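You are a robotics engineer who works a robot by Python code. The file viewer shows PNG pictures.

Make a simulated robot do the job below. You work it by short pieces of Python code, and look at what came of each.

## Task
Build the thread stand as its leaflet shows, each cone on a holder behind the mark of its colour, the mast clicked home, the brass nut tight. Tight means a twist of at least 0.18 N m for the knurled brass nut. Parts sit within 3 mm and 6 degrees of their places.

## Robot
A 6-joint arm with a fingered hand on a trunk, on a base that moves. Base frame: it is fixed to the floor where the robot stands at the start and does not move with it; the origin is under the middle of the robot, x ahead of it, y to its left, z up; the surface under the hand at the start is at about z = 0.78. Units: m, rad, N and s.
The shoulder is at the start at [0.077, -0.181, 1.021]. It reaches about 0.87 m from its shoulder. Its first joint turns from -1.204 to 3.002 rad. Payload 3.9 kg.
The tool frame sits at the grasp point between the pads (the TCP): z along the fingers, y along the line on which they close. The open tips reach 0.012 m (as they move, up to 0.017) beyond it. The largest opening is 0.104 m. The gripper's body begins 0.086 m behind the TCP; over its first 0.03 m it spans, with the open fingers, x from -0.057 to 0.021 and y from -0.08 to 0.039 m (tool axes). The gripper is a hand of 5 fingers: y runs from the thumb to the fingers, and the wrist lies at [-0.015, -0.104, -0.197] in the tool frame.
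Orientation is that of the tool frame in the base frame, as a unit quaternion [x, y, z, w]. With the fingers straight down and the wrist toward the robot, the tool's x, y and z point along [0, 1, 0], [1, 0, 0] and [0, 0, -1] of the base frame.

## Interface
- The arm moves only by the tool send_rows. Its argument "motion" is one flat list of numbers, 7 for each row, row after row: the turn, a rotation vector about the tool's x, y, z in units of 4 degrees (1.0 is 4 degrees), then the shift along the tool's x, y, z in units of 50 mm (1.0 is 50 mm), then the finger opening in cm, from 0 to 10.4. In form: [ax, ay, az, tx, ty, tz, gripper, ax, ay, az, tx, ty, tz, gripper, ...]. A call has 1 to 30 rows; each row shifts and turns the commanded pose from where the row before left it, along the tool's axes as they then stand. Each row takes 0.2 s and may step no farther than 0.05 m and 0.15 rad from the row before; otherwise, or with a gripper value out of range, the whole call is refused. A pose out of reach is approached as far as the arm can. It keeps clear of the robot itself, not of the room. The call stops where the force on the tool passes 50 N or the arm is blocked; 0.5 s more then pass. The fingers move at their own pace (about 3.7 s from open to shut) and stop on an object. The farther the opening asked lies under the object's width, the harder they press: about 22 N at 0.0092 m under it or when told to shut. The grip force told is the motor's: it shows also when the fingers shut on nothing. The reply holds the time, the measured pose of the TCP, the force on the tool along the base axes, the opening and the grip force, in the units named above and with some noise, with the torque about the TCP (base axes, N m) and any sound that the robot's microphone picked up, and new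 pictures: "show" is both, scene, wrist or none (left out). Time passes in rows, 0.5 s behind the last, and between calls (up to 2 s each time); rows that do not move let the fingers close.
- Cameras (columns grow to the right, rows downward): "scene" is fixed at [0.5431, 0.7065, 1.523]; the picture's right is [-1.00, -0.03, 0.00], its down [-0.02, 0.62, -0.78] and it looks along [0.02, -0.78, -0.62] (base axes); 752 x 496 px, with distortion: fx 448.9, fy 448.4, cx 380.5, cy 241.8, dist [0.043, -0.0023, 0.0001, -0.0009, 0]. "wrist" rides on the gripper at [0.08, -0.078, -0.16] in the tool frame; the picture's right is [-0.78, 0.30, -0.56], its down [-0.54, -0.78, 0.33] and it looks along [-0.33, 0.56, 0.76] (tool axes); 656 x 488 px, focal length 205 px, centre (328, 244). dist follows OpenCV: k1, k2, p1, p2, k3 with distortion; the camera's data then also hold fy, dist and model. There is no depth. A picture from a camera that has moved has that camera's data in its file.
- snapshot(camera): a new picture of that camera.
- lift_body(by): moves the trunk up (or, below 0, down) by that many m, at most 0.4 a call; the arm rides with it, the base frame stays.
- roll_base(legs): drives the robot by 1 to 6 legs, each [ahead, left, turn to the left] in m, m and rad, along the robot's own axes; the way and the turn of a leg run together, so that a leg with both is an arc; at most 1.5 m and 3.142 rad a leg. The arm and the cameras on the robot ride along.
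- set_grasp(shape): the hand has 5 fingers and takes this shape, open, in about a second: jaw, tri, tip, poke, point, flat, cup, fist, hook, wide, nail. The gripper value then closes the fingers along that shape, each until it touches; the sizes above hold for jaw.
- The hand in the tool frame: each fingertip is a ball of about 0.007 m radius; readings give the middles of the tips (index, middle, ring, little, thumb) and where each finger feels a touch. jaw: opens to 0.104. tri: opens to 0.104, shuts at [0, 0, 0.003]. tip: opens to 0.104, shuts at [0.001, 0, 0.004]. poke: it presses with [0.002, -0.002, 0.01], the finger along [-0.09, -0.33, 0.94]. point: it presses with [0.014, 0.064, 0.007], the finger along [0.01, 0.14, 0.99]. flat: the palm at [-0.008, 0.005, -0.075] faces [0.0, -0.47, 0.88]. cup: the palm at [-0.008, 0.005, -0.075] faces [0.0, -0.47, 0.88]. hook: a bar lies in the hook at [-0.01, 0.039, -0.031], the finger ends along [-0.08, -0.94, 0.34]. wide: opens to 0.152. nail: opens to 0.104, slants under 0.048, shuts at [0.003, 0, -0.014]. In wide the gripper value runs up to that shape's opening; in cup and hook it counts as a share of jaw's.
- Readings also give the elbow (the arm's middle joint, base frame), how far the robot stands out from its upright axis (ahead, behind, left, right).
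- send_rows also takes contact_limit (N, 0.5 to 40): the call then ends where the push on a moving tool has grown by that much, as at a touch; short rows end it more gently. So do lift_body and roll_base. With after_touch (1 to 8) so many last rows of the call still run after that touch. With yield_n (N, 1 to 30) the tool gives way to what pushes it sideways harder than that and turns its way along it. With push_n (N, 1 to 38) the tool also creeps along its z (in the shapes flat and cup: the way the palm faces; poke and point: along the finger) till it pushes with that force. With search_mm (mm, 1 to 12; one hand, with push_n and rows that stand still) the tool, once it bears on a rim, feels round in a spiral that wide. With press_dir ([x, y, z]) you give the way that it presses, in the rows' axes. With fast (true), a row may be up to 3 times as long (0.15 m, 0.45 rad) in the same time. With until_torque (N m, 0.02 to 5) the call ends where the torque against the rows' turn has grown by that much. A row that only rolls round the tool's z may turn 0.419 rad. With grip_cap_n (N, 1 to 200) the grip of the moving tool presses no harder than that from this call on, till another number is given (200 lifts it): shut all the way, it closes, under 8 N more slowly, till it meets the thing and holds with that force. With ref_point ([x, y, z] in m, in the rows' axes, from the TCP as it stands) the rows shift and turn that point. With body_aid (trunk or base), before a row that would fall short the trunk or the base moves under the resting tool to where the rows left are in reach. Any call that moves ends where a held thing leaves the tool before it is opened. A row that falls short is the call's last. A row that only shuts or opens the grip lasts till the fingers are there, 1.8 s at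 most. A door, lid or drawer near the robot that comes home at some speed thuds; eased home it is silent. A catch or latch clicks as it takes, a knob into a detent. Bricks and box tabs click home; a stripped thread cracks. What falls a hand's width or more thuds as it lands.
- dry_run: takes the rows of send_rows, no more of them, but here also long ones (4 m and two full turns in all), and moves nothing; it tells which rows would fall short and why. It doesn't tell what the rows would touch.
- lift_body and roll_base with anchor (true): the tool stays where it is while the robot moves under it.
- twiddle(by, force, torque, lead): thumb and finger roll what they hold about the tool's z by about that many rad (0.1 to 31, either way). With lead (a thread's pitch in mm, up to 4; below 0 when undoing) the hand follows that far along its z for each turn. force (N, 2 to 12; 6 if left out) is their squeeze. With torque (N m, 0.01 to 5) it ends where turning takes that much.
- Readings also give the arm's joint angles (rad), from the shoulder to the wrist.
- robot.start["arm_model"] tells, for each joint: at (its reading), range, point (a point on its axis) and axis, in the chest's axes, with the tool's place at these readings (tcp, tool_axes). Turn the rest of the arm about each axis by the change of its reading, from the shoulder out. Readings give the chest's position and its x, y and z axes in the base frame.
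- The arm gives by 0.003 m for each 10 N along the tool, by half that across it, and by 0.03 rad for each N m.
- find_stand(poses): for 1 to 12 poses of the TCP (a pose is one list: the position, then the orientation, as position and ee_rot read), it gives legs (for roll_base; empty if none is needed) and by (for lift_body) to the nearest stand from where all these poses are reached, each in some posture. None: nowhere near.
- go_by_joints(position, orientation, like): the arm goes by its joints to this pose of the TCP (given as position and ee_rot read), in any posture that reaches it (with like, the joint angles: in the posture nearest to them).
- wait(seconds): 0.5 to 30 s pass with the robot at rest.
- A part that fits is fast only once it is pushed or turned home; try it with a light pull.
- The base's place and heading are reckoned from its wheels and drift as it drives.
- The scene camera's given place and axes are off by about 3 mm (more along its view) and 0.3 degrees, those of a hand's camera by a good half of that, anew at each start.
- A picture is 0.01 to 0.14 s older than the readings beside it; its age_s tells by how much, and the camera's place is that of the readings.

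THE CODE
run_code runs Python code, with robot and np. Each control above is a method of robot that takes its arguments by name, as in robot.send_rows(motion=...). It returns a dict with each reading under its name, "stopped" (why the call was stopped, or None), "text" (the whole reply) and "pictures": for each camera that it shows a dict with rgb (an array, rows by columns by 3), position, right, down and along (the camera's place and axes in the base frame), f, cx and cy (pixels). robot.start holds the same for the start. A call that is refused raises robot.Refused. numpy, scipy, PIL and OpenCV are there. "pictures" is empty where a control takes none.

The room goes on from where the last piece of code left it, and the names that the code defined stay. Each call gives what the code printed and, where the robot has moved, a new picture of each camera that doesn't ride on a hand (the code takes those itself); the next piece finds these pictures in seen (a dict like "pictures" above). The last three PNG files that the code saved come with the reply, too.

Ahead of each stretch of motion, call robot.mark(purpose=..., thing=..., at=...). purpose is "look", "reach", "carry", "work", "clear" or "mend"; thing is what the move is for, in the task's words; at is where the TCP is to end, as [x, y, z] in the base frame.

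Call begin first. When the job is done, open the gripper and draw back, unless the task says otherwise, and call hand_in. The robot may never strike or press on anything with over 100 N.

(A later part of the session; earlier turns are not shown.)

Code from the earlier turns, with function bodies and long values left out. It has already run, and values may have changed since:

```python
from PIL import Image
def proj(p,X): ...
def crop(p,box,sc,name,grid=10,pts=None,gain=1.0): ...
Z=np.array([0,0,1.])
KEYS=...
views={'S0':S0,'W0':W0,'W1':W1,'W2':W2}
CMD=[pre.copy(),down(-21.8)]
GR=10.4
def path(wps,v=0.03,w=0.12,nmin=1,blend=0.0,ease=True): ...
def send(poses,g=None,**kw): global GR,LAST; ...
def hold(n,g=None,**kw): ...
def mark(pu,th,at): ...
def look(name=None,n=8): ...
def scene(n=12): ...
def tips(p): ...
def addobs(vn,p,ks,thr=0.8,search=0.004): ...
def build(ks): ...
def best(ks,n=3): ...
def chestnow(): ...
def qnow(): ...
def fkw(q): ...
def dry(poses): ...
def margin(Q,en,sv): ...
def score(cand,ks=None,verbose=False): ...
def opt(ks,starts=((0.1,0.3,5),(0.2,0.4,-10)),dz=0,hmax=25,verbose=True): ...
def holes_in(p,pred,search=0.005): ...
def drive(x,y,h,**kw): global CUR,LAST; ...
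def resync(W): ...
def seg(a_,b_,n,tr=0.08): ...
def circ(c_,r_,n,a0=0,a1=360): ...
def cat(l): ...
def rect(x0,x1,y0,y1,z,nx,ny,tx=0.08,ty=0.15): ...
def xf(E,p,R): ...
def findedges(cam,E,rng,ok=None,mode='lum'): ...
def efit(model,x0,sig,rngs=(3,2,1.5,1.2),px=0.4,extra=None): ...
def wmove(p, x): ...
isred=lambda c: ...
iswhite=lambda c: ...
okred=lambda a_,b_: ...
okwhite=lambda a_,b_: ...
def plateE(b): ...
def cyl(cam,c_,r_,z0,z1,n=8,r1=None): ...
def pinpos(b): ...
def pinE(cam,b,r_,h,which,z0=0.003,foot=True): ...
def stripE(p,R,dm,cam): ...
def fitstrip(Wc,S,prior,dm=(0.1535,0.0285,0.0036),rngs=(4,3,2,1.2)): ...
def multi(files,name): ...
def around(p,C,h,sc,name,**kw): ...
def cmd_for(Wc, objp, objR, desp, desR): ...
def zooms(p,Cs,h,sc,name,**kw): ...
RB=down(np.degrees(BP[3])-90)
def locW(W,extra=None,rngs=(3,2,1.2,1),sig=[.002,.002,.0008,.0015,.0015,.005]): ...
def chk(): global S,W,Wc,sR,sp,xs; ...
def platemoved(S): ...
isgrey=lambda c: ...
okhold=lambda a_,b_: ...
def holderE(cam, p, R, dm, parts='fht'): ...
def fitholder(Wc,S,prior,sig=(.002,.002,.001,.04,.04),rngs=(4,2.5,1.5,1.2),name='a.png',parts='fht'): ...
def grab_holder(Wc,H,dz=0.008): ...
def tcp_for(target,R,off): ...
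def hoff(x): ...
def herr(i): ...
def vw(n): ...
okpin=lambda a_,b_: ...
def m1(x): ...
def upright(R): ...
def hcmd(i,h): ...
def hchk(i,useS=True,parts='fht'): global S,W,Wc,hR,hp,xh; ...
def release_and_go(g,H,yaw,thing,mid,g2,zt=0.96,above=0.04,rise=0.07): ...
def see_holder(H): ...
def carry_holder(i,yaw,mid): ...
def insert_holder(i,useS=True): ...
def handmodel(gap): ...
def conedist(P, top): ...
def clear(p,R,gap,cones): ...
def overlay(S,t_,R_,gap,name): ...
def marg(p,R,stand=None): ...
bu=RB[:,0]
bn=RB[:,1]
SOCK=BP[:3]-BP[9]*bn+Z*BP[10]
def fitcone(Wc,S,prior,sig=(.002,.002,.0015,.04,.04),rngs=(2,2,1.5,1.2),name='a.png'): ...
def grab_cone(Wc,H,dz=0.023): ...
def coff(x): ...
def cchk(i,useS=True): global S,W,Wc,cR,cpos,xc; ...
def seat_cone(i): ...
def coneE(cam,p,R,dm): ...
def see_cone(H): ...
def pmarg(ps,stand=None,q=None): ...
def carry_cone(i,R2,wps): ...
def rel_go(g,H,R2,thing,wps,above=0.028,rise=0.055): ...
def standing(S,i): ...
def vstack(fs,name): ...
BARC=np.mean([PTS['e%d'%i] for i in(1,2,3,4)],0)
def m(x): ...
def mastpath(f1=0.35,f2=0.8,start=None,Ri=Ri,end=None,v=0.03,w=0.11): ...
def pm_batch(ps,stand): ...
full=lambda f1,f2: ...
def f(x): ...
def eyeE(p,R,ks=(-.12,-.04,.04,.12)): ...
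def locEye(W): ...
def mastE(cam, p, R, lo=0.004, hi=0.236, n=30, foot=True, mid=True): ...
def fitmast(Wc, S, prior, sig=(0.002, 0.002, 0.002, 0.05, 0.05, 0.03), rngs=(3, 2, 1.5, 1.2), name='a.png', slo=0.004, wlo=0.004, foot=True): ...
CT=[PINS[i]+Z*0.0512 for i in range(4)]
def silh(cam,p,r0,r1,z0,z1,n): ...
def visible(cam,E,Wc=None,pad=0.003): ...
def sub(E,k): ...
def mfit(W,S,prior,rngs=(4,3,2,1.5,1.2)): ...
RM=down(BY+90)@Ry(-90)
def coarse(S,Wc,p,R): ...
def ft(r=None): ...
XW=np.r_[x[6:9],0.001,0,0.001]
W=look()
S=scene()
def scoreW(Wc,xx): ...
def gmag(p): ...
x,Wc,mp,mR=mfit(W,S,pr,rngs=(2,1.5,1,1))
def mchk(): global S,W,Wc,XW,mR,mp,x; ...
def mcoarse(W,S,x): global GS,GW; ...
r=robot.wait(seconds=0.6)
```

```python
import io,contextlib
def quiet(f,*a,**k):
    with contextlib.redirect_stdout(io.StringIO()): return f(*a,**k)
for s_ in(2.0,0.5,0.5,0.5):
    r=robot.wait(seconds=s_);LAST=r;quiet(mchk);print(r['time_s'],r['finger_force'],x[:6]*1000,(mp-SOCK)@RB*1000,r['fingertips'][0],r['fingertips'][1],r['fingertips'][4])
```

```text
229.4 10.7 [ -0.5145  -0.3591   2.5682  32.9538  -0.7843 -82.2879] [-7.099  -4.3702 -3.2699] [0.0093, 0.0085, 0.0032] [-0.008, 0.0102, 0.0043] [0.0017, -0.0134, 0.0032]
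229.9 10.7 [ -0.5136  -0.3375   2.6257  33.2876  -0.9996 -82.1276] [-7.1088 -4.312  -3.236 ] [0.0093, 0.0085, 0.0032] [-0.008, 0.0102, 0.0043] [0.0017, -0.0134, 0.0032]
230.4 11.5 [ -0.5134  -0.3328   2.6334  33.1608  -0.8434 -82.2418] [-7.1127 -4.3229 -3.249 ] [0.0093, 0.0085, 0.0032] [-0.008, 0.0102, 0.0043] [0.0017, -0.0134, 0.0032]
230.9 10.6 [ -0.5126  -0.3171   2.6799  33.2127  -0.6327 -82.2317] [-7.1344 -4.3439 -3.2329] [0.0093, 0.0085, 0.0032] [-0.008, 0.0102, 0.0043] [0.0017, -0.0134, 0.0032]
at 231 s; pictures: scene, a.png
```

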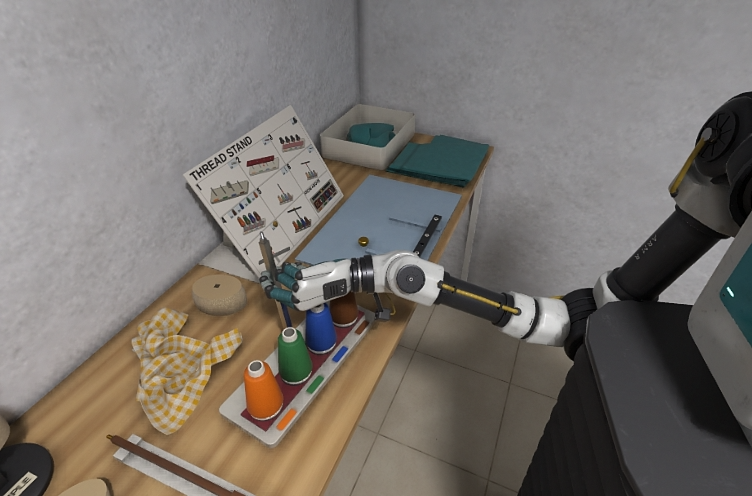

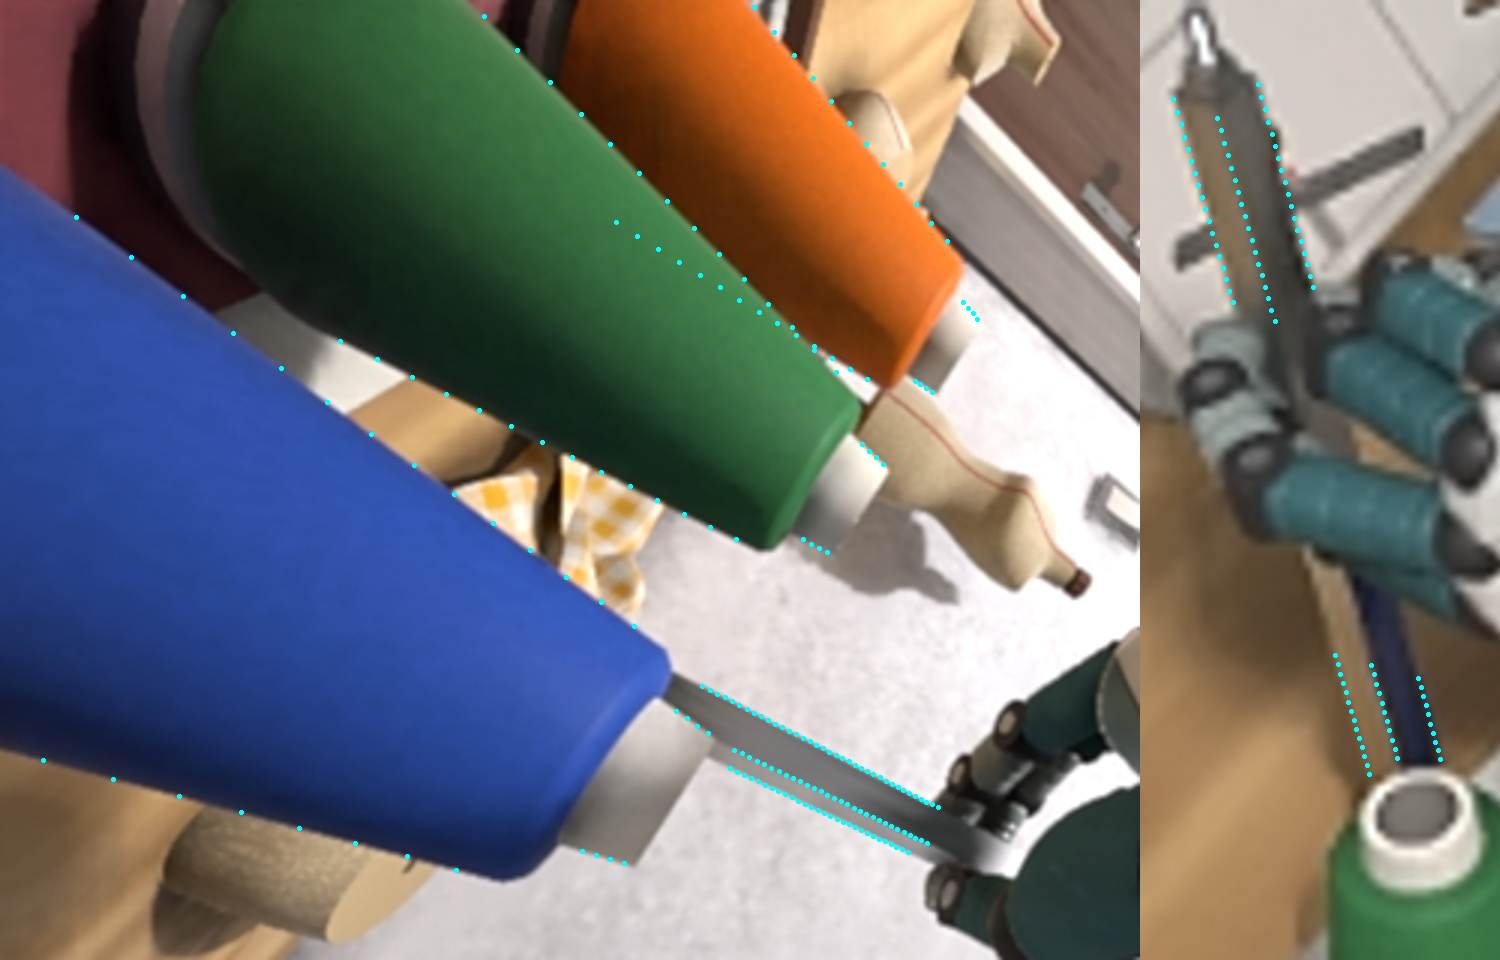

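```python
import inspect
mchk();print(LAST['text']);print(CMD[0],GR)
Image.fromarray(S['rgb']).save('b.png');Image.fromarray(W['rgb']).resize((1312,976)).save('c.png')
```

```text
cam-tool minus cmd [ 0.8 -0.3 -1.3] [-8.3  8.8 -0.7]
edges [(95, 96, 0.1), (88, 89, 0.1), (87, 108, 0.11), (221, 280, 0.11)]
mast [ -0.5136  -0.3378   2.6031  33.6862  -1.0355 -82.2524] [0.6989 0.2105 0.4742 7.2421 2.5737 1.5653] loc [-5.8302 -3.7969 -3.6624  0.921  -0.7444  0.6163] cones [ 0.78   -0.2396  0.2213 -1.4327 -0.5925 -0.5872  0.5959  0.5986  0.1531  0.5344 -0.1262 -0.1346]
foot-socket (u,n,-z) [-7.1161 -4.3224 -3.2636] turn mrad [ 23.4313 -52.2321  18.7699]
time_s: 230.9
position: [0.7478, 0.1432, 0.9952]
ee_rot: [0.189, 0.69, -0.163, 0.679]
force: [0.1, -0.4, -1.1]
mean force: [-0.1, -0.5, -0.96]
moment: [0.0, 0.01, 0.01]
finger_gap: 0.0045
finger_force: 10.6
shape: tri
fingertips: [[0.0093, 0.0085, 0.0032], [-0.008, 0.0102, 0.0043], [-0.0247, -0.0048, -0.0646], [-0.0368, -0.005, -0.0708], [0.0017, -0.0134, 0.0032]]
touch: [[0.0094, 0.0041, 0.004], [-0.0082, 0.0054, 0.0042], -, -, [0.0014, -0.0083, 0.003]]
joint angles: [0.175, 0.028, 0.0, 1.742, 0.688, -0.417, -2.15]
elbow: [0.2259, 0.2326, 0.9749]
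trunk travel left (down, up): [-0.401, 0.056]
robot x, y, heading: [0.1494, 0.4335, -0.115]
stands out: [0.646, 0.325, 0.284, 0.296]
chest position: [0.1214, 0.4314, 1.298]
chest axes: [[0.9937, -0.1119, -0.0101], [0.1119, 0.9937, 0.0021], [0.0098, -0.0032, 0.9999]]
[0.7475 0.1441 0.9951] 0
at 231 s; pictures: a.png, b.png, c.png
```

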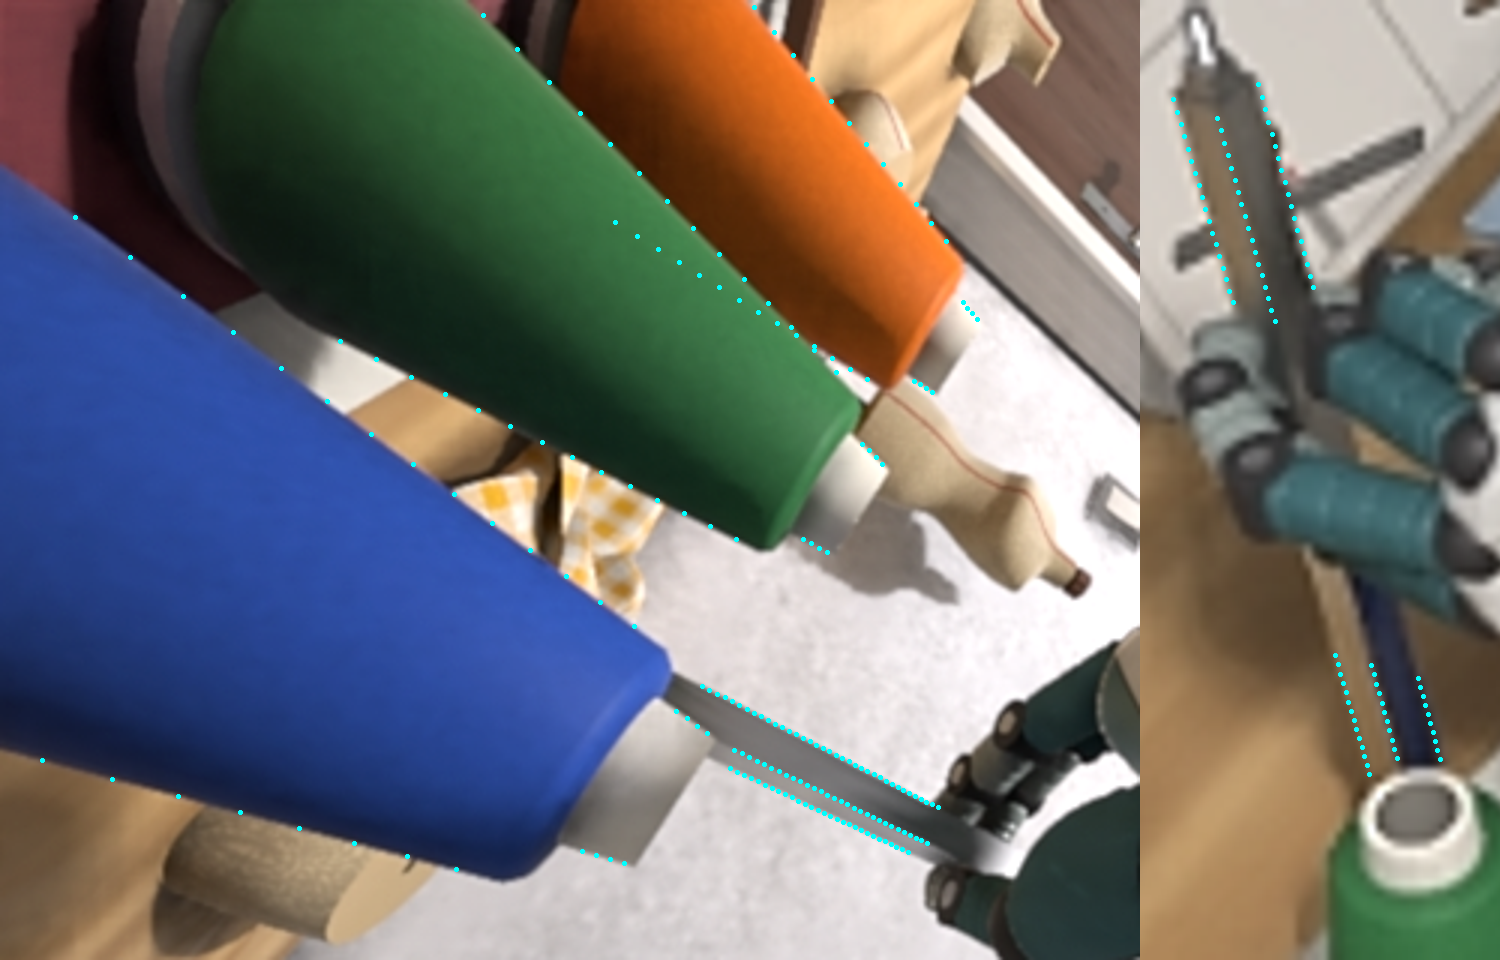

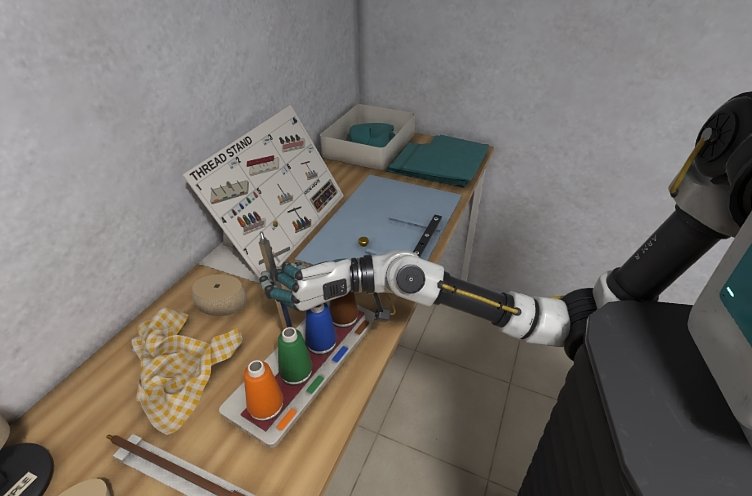

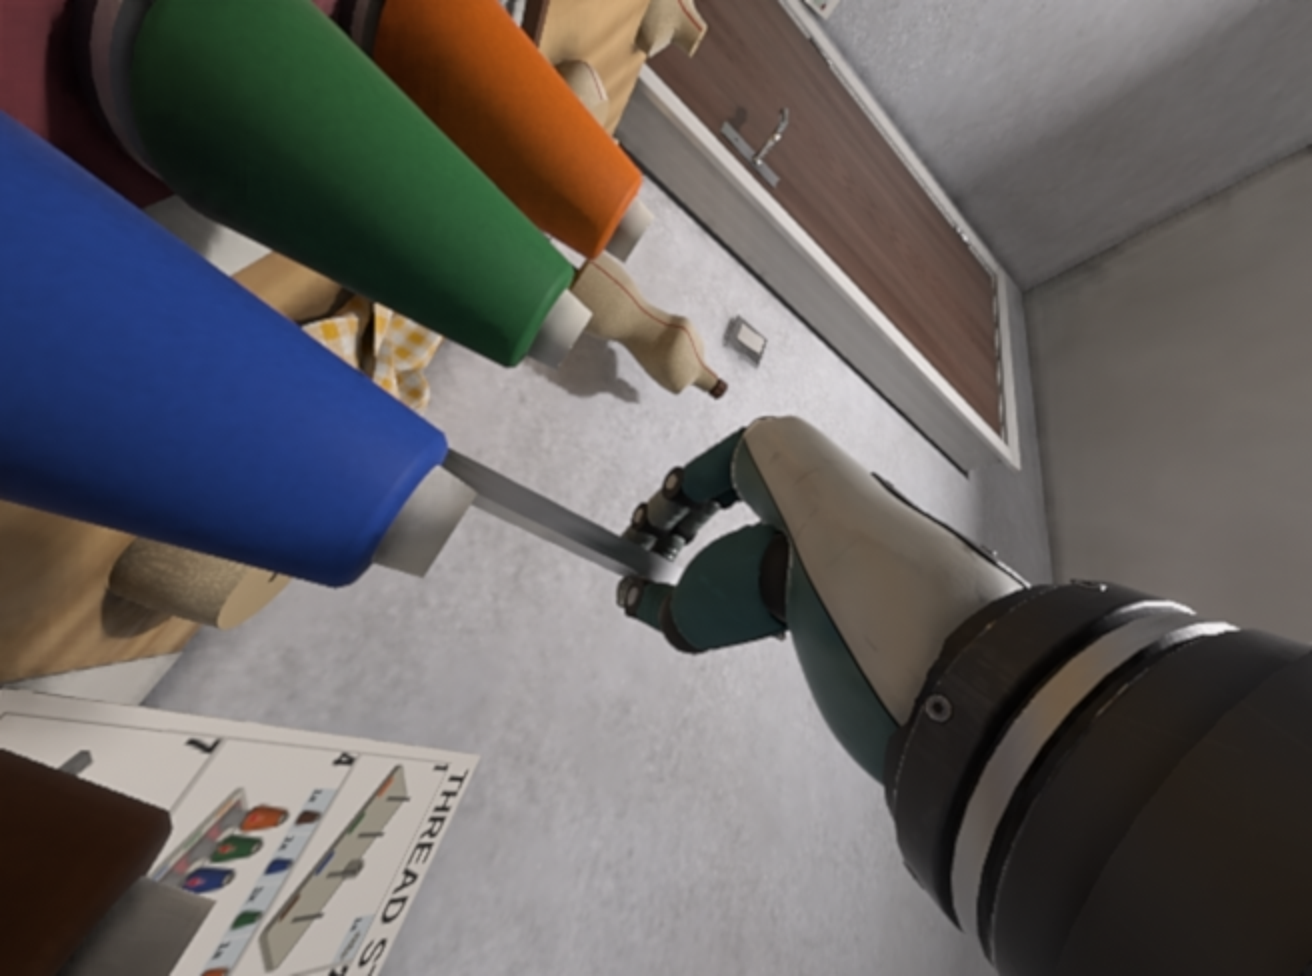

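```python
tp,tR=cmd_for(Wc,mp,mR,SOCK+Z*0.003+bu*0.0004,RM)
ps=path([(tp,tR)],v=0.004,w=0.02,nmin=4)
print(len(ps),tp,dry(ps),[clear(tp-Z*d,tR,0.005,CT) for d in (0,0.02,0.04)])
mark('carry','mast',tp)
r=send(ps);r=hold(2);ft();mchk()
```

```text
4 [0.7476 0.1432 0.9951] ok [[0.07264273567133767, 0.06365354444672008, 0.06208483131853047, 0.08984642900227263], [0.07099395813277004, 0.044084200653639764, 0.04233236227739489, 0.07580617081722676], [0.0667042180526157, 0.024659431189067833, 0.022379457022301222, 0.06335784681581175]]
t 232.1 pos [0.7463 0.1427 0.9958] err mm [-1.3 -0.5  0.7] mrad [-6.8  6.7 -2.6] {'stopped': None, 'force': [-0.2, 0.5, -1.2], 'moment': [0.0, -0.02, 0.0], 'finger_gap': 0.0045, 'finger_force': 11.9, 'touch': [[0.0091, 0.0034, 0.0044], [-0.0081, 0.0051, 0.0041], None, None, [0.0007, -0.0081, 0.0029]], 'joint angles': [0.168, 0.063, 0.0, 1.733, 0.857, -0.37, -2.248], "joints allow a turn about the tool's z of": [0.175, -1.047]}
t 232.5 pos [0.749  0.1428 0.9959] err mm [ 1.4 -0.4  0.8] mrad [-4.5  4.7 -2.3] {'stopped': None, 'force': [-0.1, -0.2, -0.5], 'mean force': [0.24, -0.31, -0.57], 'moment': [-0.02, 0.01, 0.01], 'finger_gap': 0.0045, 'finger_force': 11.1, 'touch': [[0.0085, 0.0041, 0.0034], [-0.0074, 0.0049, 0.0038], None, None, [0.0013, -0.008, 0.002]], 'joint angles': [0.169, 0.063, 0.0, 1.731, 0.859, -0.37, -2.248], "joints allow a turn about the tool's z of": [0.175, -1.047]}
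F(u,n,-z) [-0.15  0.36  0.57] foot force from moment [-0.14  0.01  0.  ] Mz 0.01 [[0.0093, 0.0085, 0.0032], [-0.008, 0.0102, 0.0043]] [0.0017, -0.0134, 0.0032]
cam-tool minus cmd [ 0.6 -0.2 -2.1] [-4.8  6.6 -1.4]
edges [(85, 86, 0.1), (92, 95, 0.1), (82, 108, 0.13), (223, 280, 0.2)]
mast [ -0.5178  -0.4407   2.4158  26.6655   0.519  -81.612 ] [0.6989 0.2066 0.4628 7.809  2.61   1.7731] loc [-4.5312 -4.2583 -3.5859  1.3295 -0.7877 -1.185 ] cones [ 0.5865 -0.3297  0.1964 -1.2185 -0.6446 -0.4946  0.5808  0.6032  0.0439  0.4146 -0.2313 -0.2686]
foot-socket (u,n,-z) [ 1.3861  0.7086 -2.3248] turn mrad [ 1.2695  5.1571 -4.5171]
at 233 s; pictures: scene, a.png
```

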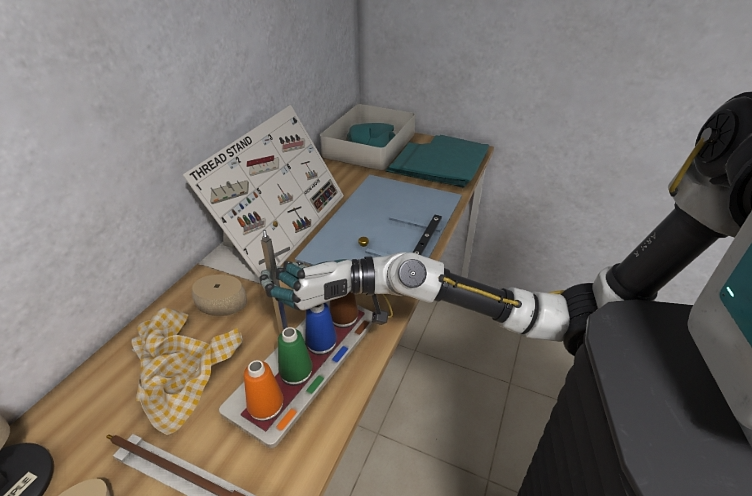

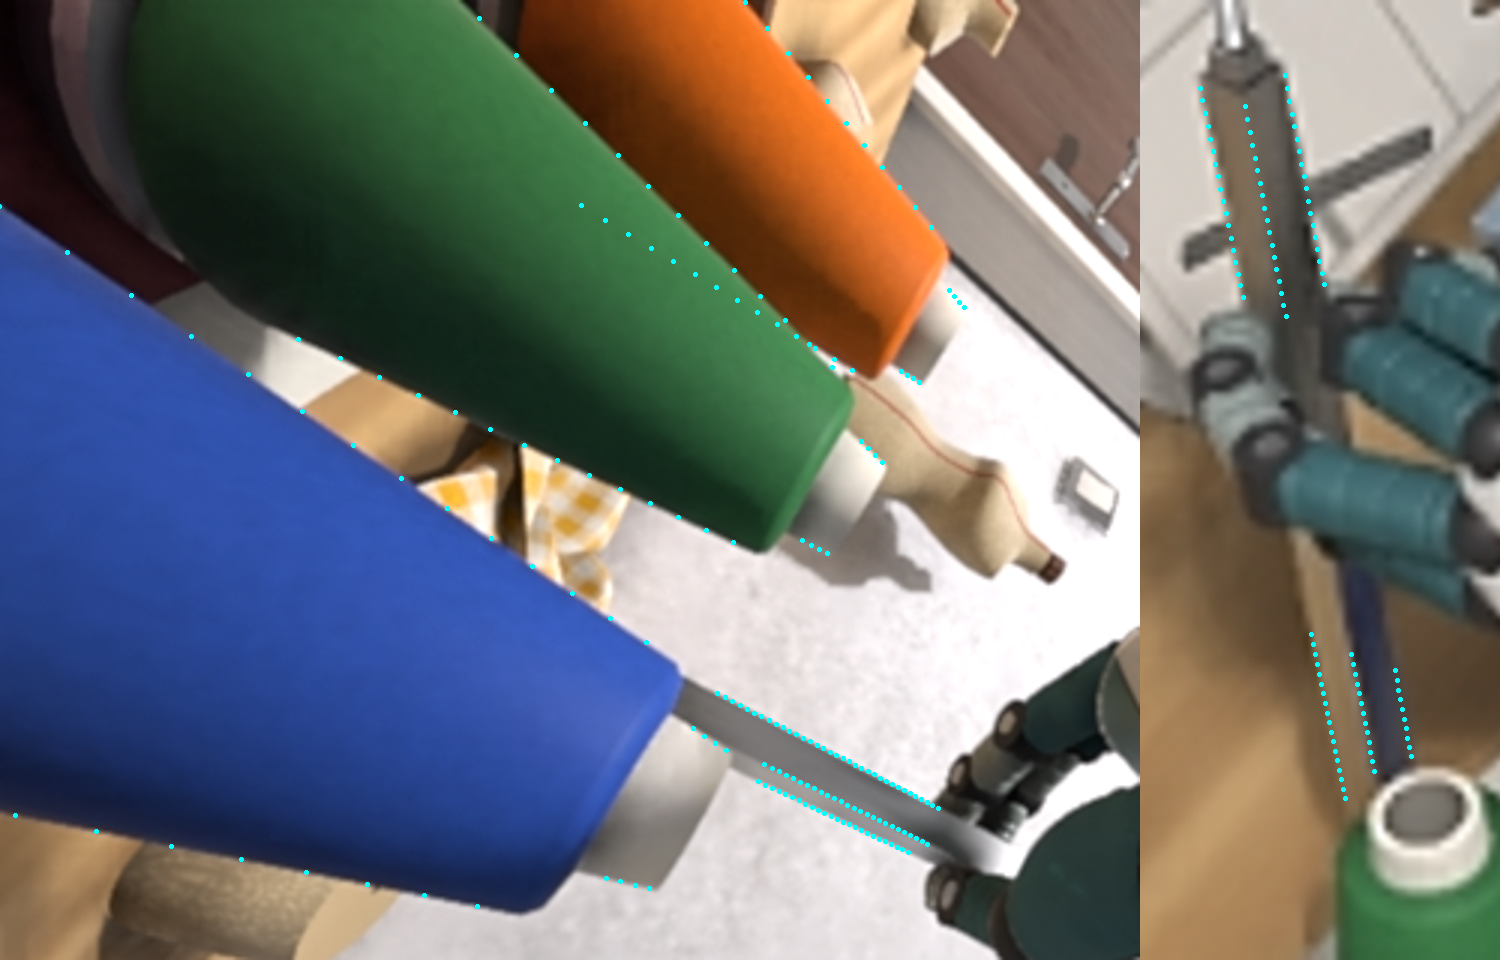

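```python
p0=CMD[0].copy();R0=CMD[1].copy();d=-bu*0.0005-bn*0.0004
ps=[(p0+d*min(1,k/2)-Z*0.0012*k,R0) for k in range(1,9)]
mark('carry','mast',ps[-1][0])
r=send(ps,contact_limit=2.5);ft();mchk()
```

```text
t 234.5 pos [0.7474 0.1418 0.9855] err mm [ 0.4 -1.1 -0. ] mrad [-6.8  6.7 -2.6] {'stopped': None, 'force': [-0.5, -0.3, -1.5], 'moment': [0.01, 0.01, 0.0], 'finger_gap': 0.0044, 'finger_force': 11.2, 'touch': [[0.0094, 0.0042, 0.0033], [-0.0083, 0.0047, 0.0046], None, None, [0.0011, -0.0077, 0.0033]], 'joint angles': [0.162, 0.068, 0.0, 1.714, 0.909, -0.354, -2.299], "joints allow a turn about the tool's z of": [0.175, -1.047]}
F(u,n,-z) [-0.51 -0.29  1.5 ] foot force from moment [ 0.02 -0.09  0.  ] Mz 0.0 [[0.0093, 0.0085, 0.0032], [-0.008, 0.0102, 0.0043]] [0.0017, -0.0134, 0.0032]
cam-tool minus cmd [ 0.3  1.5 -0.5] [-5.8  7.7 -2. ]
edges [(67, 67, 0.1), (78, 84, 0.1), (83, 108, 0.13), (217, 280, 0.12)]
mast [ -0.5161  -0.38     2.2031  32.5322  -5.8186 -91.2041] [0.6986 0.2095 0.4637 8.6271 3.2401 2.373 ] loc [-4.3355 -5.2459 -3.8969  0.0212  0.2742 -1.5432] cones [ 1.5217 -0.2249  0.0842 -1.1647 -0.6516 -0.4574  0.5918  0.5861  0.16    0.5725 -0.1573 -0.1645]
foot-socket (u,n,-z) [-0.5738  0.5551  5.9464] turn mrad [-4.2944 -7.4184  2.5036]
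at 235 s; pictures: scene, a.png
```

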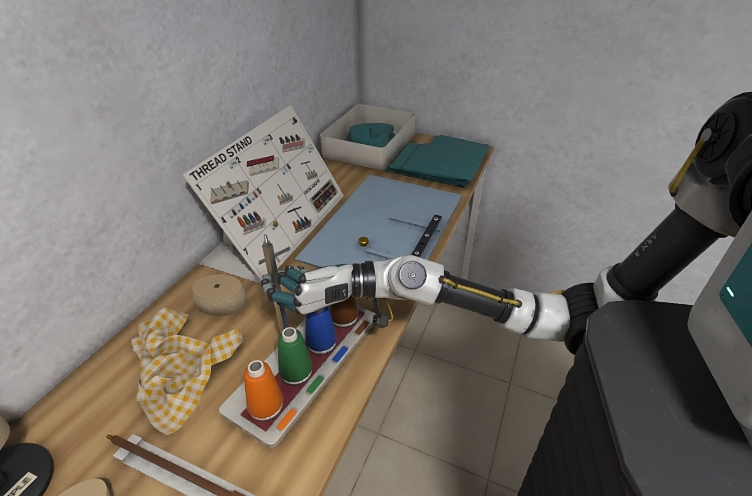

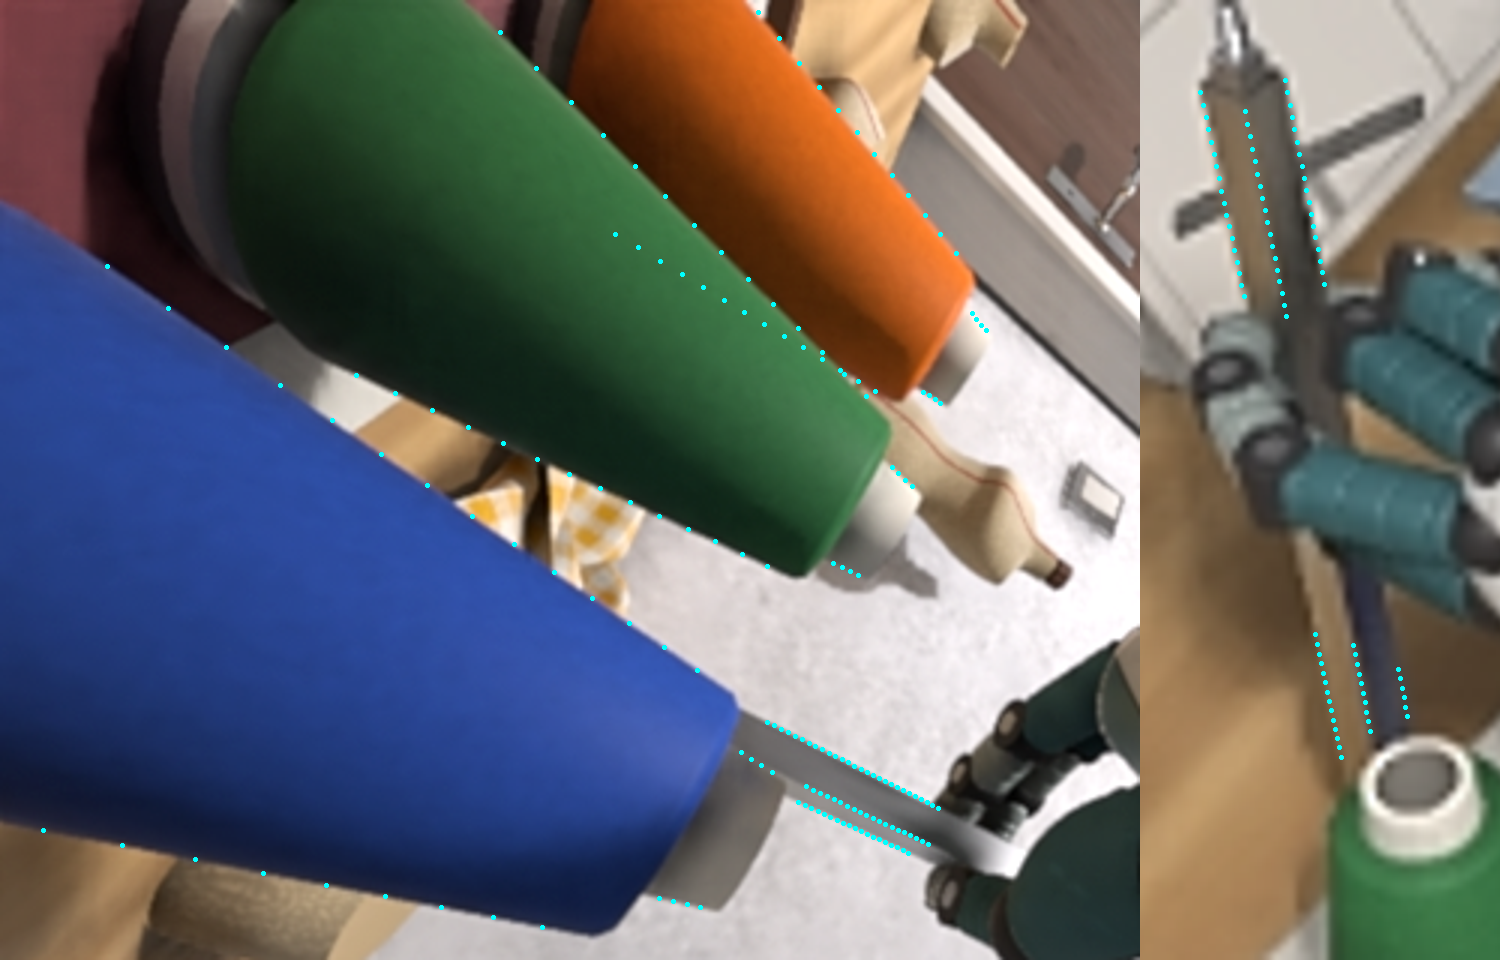

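```python
p0=CMD[0].copy();R0=CMD[1].copy()
top=mp-0.16*mR[:,0];e=(SOCK-top);e[2]=0;print('grip pt off',e@RB*1000)
ps=[(p0+e*0.6*min(1,k/4)-Z*0.0025*k,R0) for k in range(1,14)]
print(dry(ps))
mark('carry','mast',ps[-1][0])
r=send(ps,contact_limit=4);ft();print(r.get('sound'));mchk()
```

```text
grip pt off [-0.614   0.1306  0.    ]
ok
t 237.7 pos [0.7467 0.1411 0.9589] err mm [0. 0. 0.] mrad [0. 0. 0.] {'stopped': "stopped in row 13: the force on the tool changed by as much as was asked; the commanded pose now lies on the row's line, as far along as the tool got", 'force': [0.0, 0.5, 1.0], 'moment': [-0.01, 0.03, 0.02], 'finger_gap': 0.0044, 'finger_force': 11.6, 'touch': [[0.0092, 0.0032, 0.0037], [-0.0078, 0.0057, 0.004], None, None, [0.0009, -0.007, 0.0027]], 'joint angles': [0.159, 0.093, 0.0, 1.651, 1.096, -0.314, -2.47], "joints allow a turn about the tool's z of": [0.0, -1.047], 'heard': 'snap', 'stopped in row 13': "the force on the tool changed by as much as was asked; the commanded pose now lies on the row's line, as far along as the tool got"}
F(u,n,-z) [ 0.43 -0.25 -1.  ] foot force from moment [-0.15 -0.13  0.  ] Mz 0.02 [[0.0093, 0.0084, 0.005], [-0.008, 0.0102, 0.0043]] [0.0013, -0.0113, 0.0025]
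None
cam-tool minus cmd [-0.3  0.2 -0.5] [ 1.5 -1.9  1.3]
edges [(2, 6, 0.1), (56, 60, 0.11), (89, 108, 0.1), (205, 280, 0.11)]
mast [-0.4928 -1.459   2.6594 21.6631 91.3026 -3.792 ] [ 0.699   0.4093  0.5352 19.4711 18.0823 16.1223] loc [-3.144  -3.4277 -3.7174  0.215   0.6252 -0.6581] cones [ 0.2736 -0.4935  0.1415 -0.8217 -0.6564 -0.4906  0.6158  0.5553  0.0516  0.3665 -0.1129 -0.1522]
foot-socket (u,n,-z) [ 11.3884 -13.4912  31.3135] turn mrad [ 91.8894  80.2236 -14.1024]
at 238 s; pictures: scene, a.png
```

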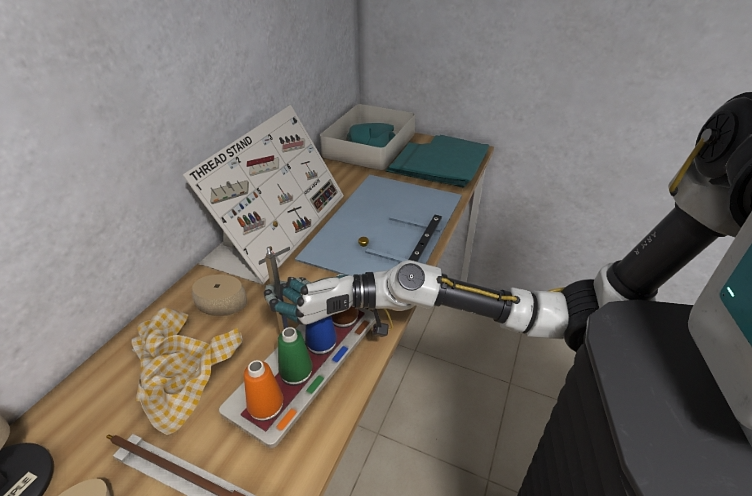

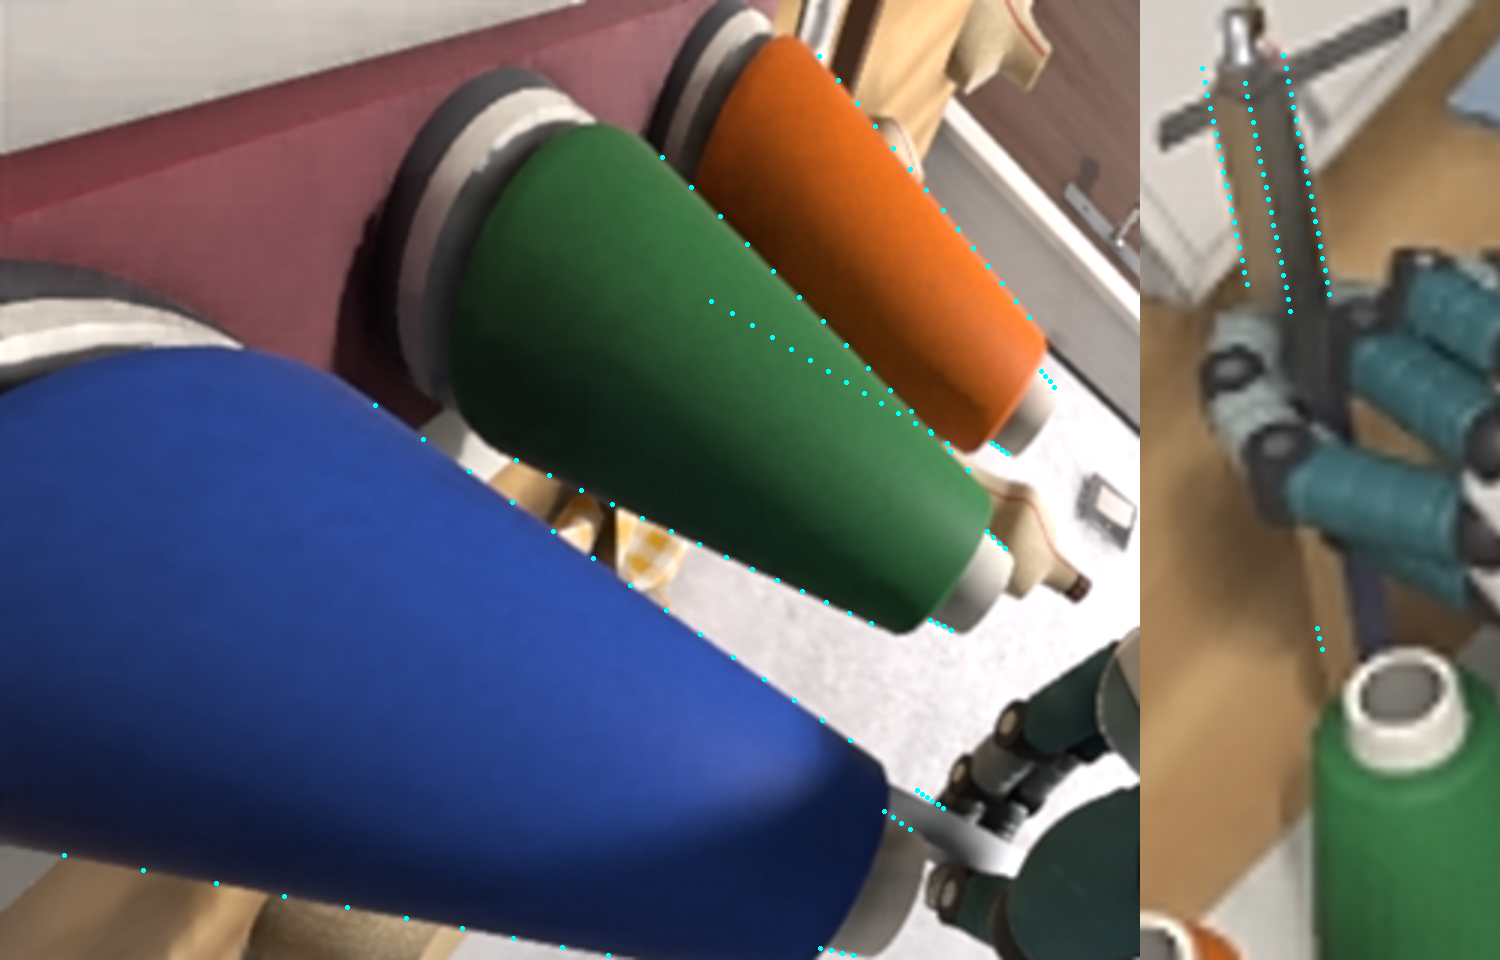

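```python
print(LAST['text'])
S0=scene()
p0=CMD[0].copy();R0=CMD[1].copy()
ps=[(p0+Z*0.0007*k,R0) for k in range(1,8)]
mark('work','mast',ps[-1][0])
r=send(ps,contact_limit=6);ft();S1=scene()
P=SOCK+Z*0.2
around(S0,P,30,14,'/tmp/t0.bmp',grid=0);around(S1,P,30,14,'/tmp/t1.bmp',grid=0);multi(['/tmp/t0.bmp','/tmp/t1.bmp'],'a.png');platemoved(S1)
```

```text
time_s: 237.7
position: [0.7467, 0.1411, 0.9589]
ee_rot: [0.198, 0.678, -0.141, 0.693]
force: [0.0, 0.5, 1.0]
moment: [-0.01, 0.03, 0.02]
finger_gap: 0.0044
finger_force: 11.6
shape: tri
fingertips: [[0.0093, 0.0084, 0.005], [-0.008, 0.0102, 0.0043], [-0.0247, -0.0048, -0.0646], [-0.0368, -0.005, -0.0708], [0.0013, -0.0113, 0.0025]]
touch: [[0.0092, 0.0032, 0.0037], [-0.0078, 0.0057, 0.004], -, -, [0.0009, -0.007, 0.0027]]
joint angles: [0.159, 0.093, 0.0, 1.651, 1.096, -0.314, -2.47]
elbow: [0.2119, 0.2128, 0.9772]
joints allow a turn about the tool's z of: [0.0, -1.047]
trunk travel left (down, up): [-0.401, 0.056]
robot x, y, heading: [0.1494, 0.4335, -0.115]
stands out: [0.646, 0.325, 0.284, 0.302]
chest position: [0.1211, 0.4313, 1.298]
chest axes: [[0.9937, -0.1119, -0.0099], [0.1119, 0.9937, 0.0021], [0.0096, -0.0032, 0.9999]]
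heard: snap
stopped in row 13: the force on the tool changed by as much as was asked; the commanded pose now lies on the row's line, as far along as the tool got
t 239.4 pos [0.747  0.1416 0.9606] err mm [ 0.3  0.5 -3.2] mrad [ 1.7  1.1 -1. ] {'stopped': None, 'force': [-1.4, -2.6, -4.8], 'moment': [-0.03, 0.03, -0.02], 'finger_gap': 0.0044, 'finger_force': 11.2, 'touch': [[0.0089, 0.0035, 0.0047], [-0.0079, 0.0058, 0.0043], None, None, [0.0023, -0.0084, 0.0042]], 'joint angles': [0.159, 0.086, 0.0, 1.656, 1.065, -0.319, -2.445], "joints allow a turn about the tool's z of": [0.0, -1.047]}
F(u,n,-z) [-2.95  0.06  4.8 ] foot force from moment [-0.26 -0.07  0.  ] Mz -0.02 [[0.0093, 0.0088, 0.0045], [-0.008, 0.0102, 0.0043]] [0.0008, -0.0128, 0.003]
edges [(132, 210, 0.11)]
plate moved [0.2891 0.4031 0.2812] [0.1115 0.1334 1.0867]
at 239 s; pictures: scene, a.png
```

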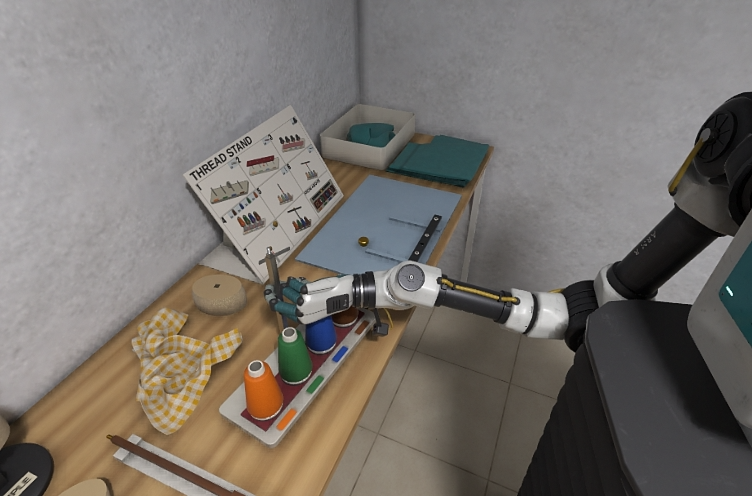

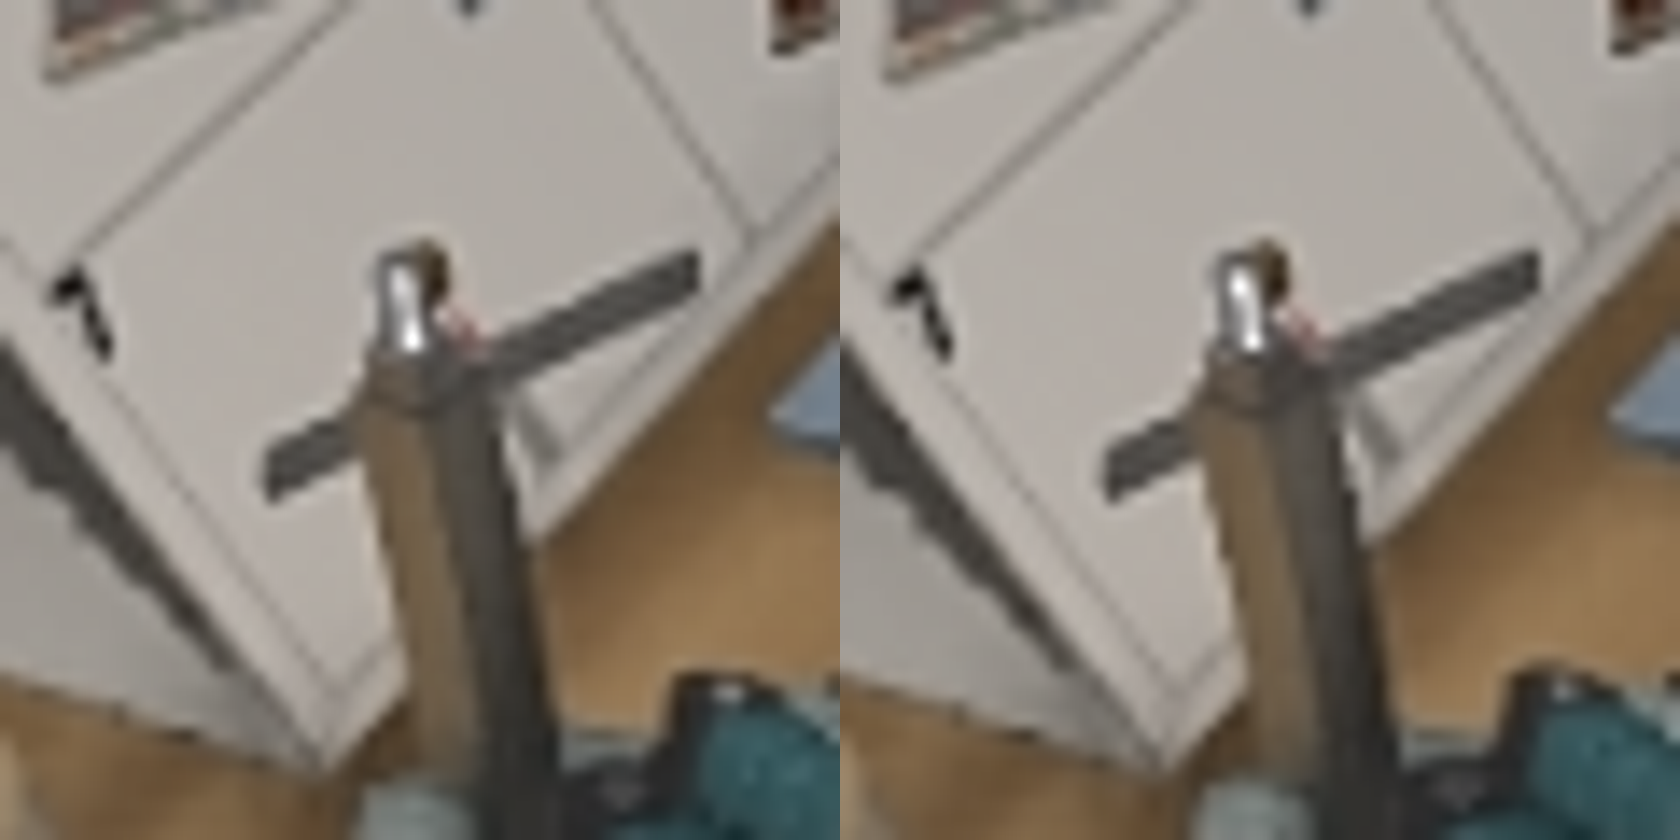

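```python
print(list(views.keys()));print({k:len(v) for k,v in KEYS.items()})
for k in('bar','top','nut','topn'): print(k,[(np.round(a[0],3) if np.ndim(a[0])==1 else np.round(a[0][0],3)) for a in KEYS[k][:2]], KEYS[k][0])
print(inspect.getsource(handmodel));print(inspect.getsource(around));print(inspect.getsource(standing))
S=scene();crop(S,(330,190,460,290),10,'a.png',grid=0)
```

```text
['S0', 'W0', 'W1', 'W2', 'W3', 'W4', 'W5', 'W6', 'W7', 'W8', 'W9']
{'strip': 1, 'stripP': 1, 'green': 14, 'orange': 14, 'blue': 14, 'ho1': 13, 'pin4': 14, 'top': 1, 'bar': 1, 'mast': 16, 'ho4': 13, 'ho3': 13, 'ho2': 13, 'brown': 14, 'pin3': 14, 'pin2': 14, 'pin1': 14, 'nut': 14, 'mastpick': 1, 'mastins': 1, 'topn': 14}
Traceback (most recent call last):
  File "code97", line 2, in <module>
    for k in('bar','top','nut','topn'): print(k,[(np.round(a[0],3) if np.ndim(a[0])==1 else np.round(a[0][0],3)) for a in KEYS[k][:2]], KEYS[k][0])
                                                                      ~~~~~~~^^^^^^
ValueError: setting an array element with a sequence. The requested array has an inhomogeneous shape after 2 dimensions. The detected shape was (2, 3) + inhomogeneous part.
at 239 s; pictures: none, as the robot has not moved
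```

```python
for k in('bar','top','nut','topn'): print(k,[np.round(a[0],3) for a in KEYS[k][0]])
S=scene();crop(S,(330,190,460,290),10,'a.png',grid=0)
NUT=np.array([0.610,-0.208,0.795])
for k,v in views.items():
    if k[0]=='W': print(k,proj(v,NUT).round(),np.linalg.norm(v['position']-NUT).round(3),proj(v,BARC).round(),np.linalg.norm(v['position']-BARC).round(3))
```

```text
bar [array([ 0.459, -0.194,  0.8  ]), array([ 0.459, -0.194,  0.95 ])]
top [array([0.744, 0.137, 1.035]), array([0.744, 0.137, 1.07 ])]
nut [array([ 0.61 , -0.208,  0.8  ]), array([ 0.61 , -0.208,  0.9  ])]
topn [array([0.744, 0.137, 1.05 ]), array([0.744, 0.137, 1.08 ])]
W0 [[166. 133.]] 0.718 [[106. 160.]] 0.65
W1 [[172. 188.]] 0.926 [[132. 215.]] 0.872
W2 [[240. 242.]] 0.324 [[207. 362.]] 0.293
W3 [[262. 211.]] 0.235 [[223. 377.]] 0.194
W4 [[242. 238.]] 0.303 [[207. 367.]] 0.271
W5 [[427. 369.]] 0.499 [[432. 484.]] 0.498
W6 [[450. 317.]] 0.508 [[481. 409.]] 0.527
W7 [[434. 320.]] 0.532 [[458. 405.]] 0.549
W8 [[270. 354.]] 0.247 [[233. 606.]] 0.291
W9 [[467. 622.]] 0.601 [[458. 945.]] 0.616
at 239 s; pictures: a.png
```

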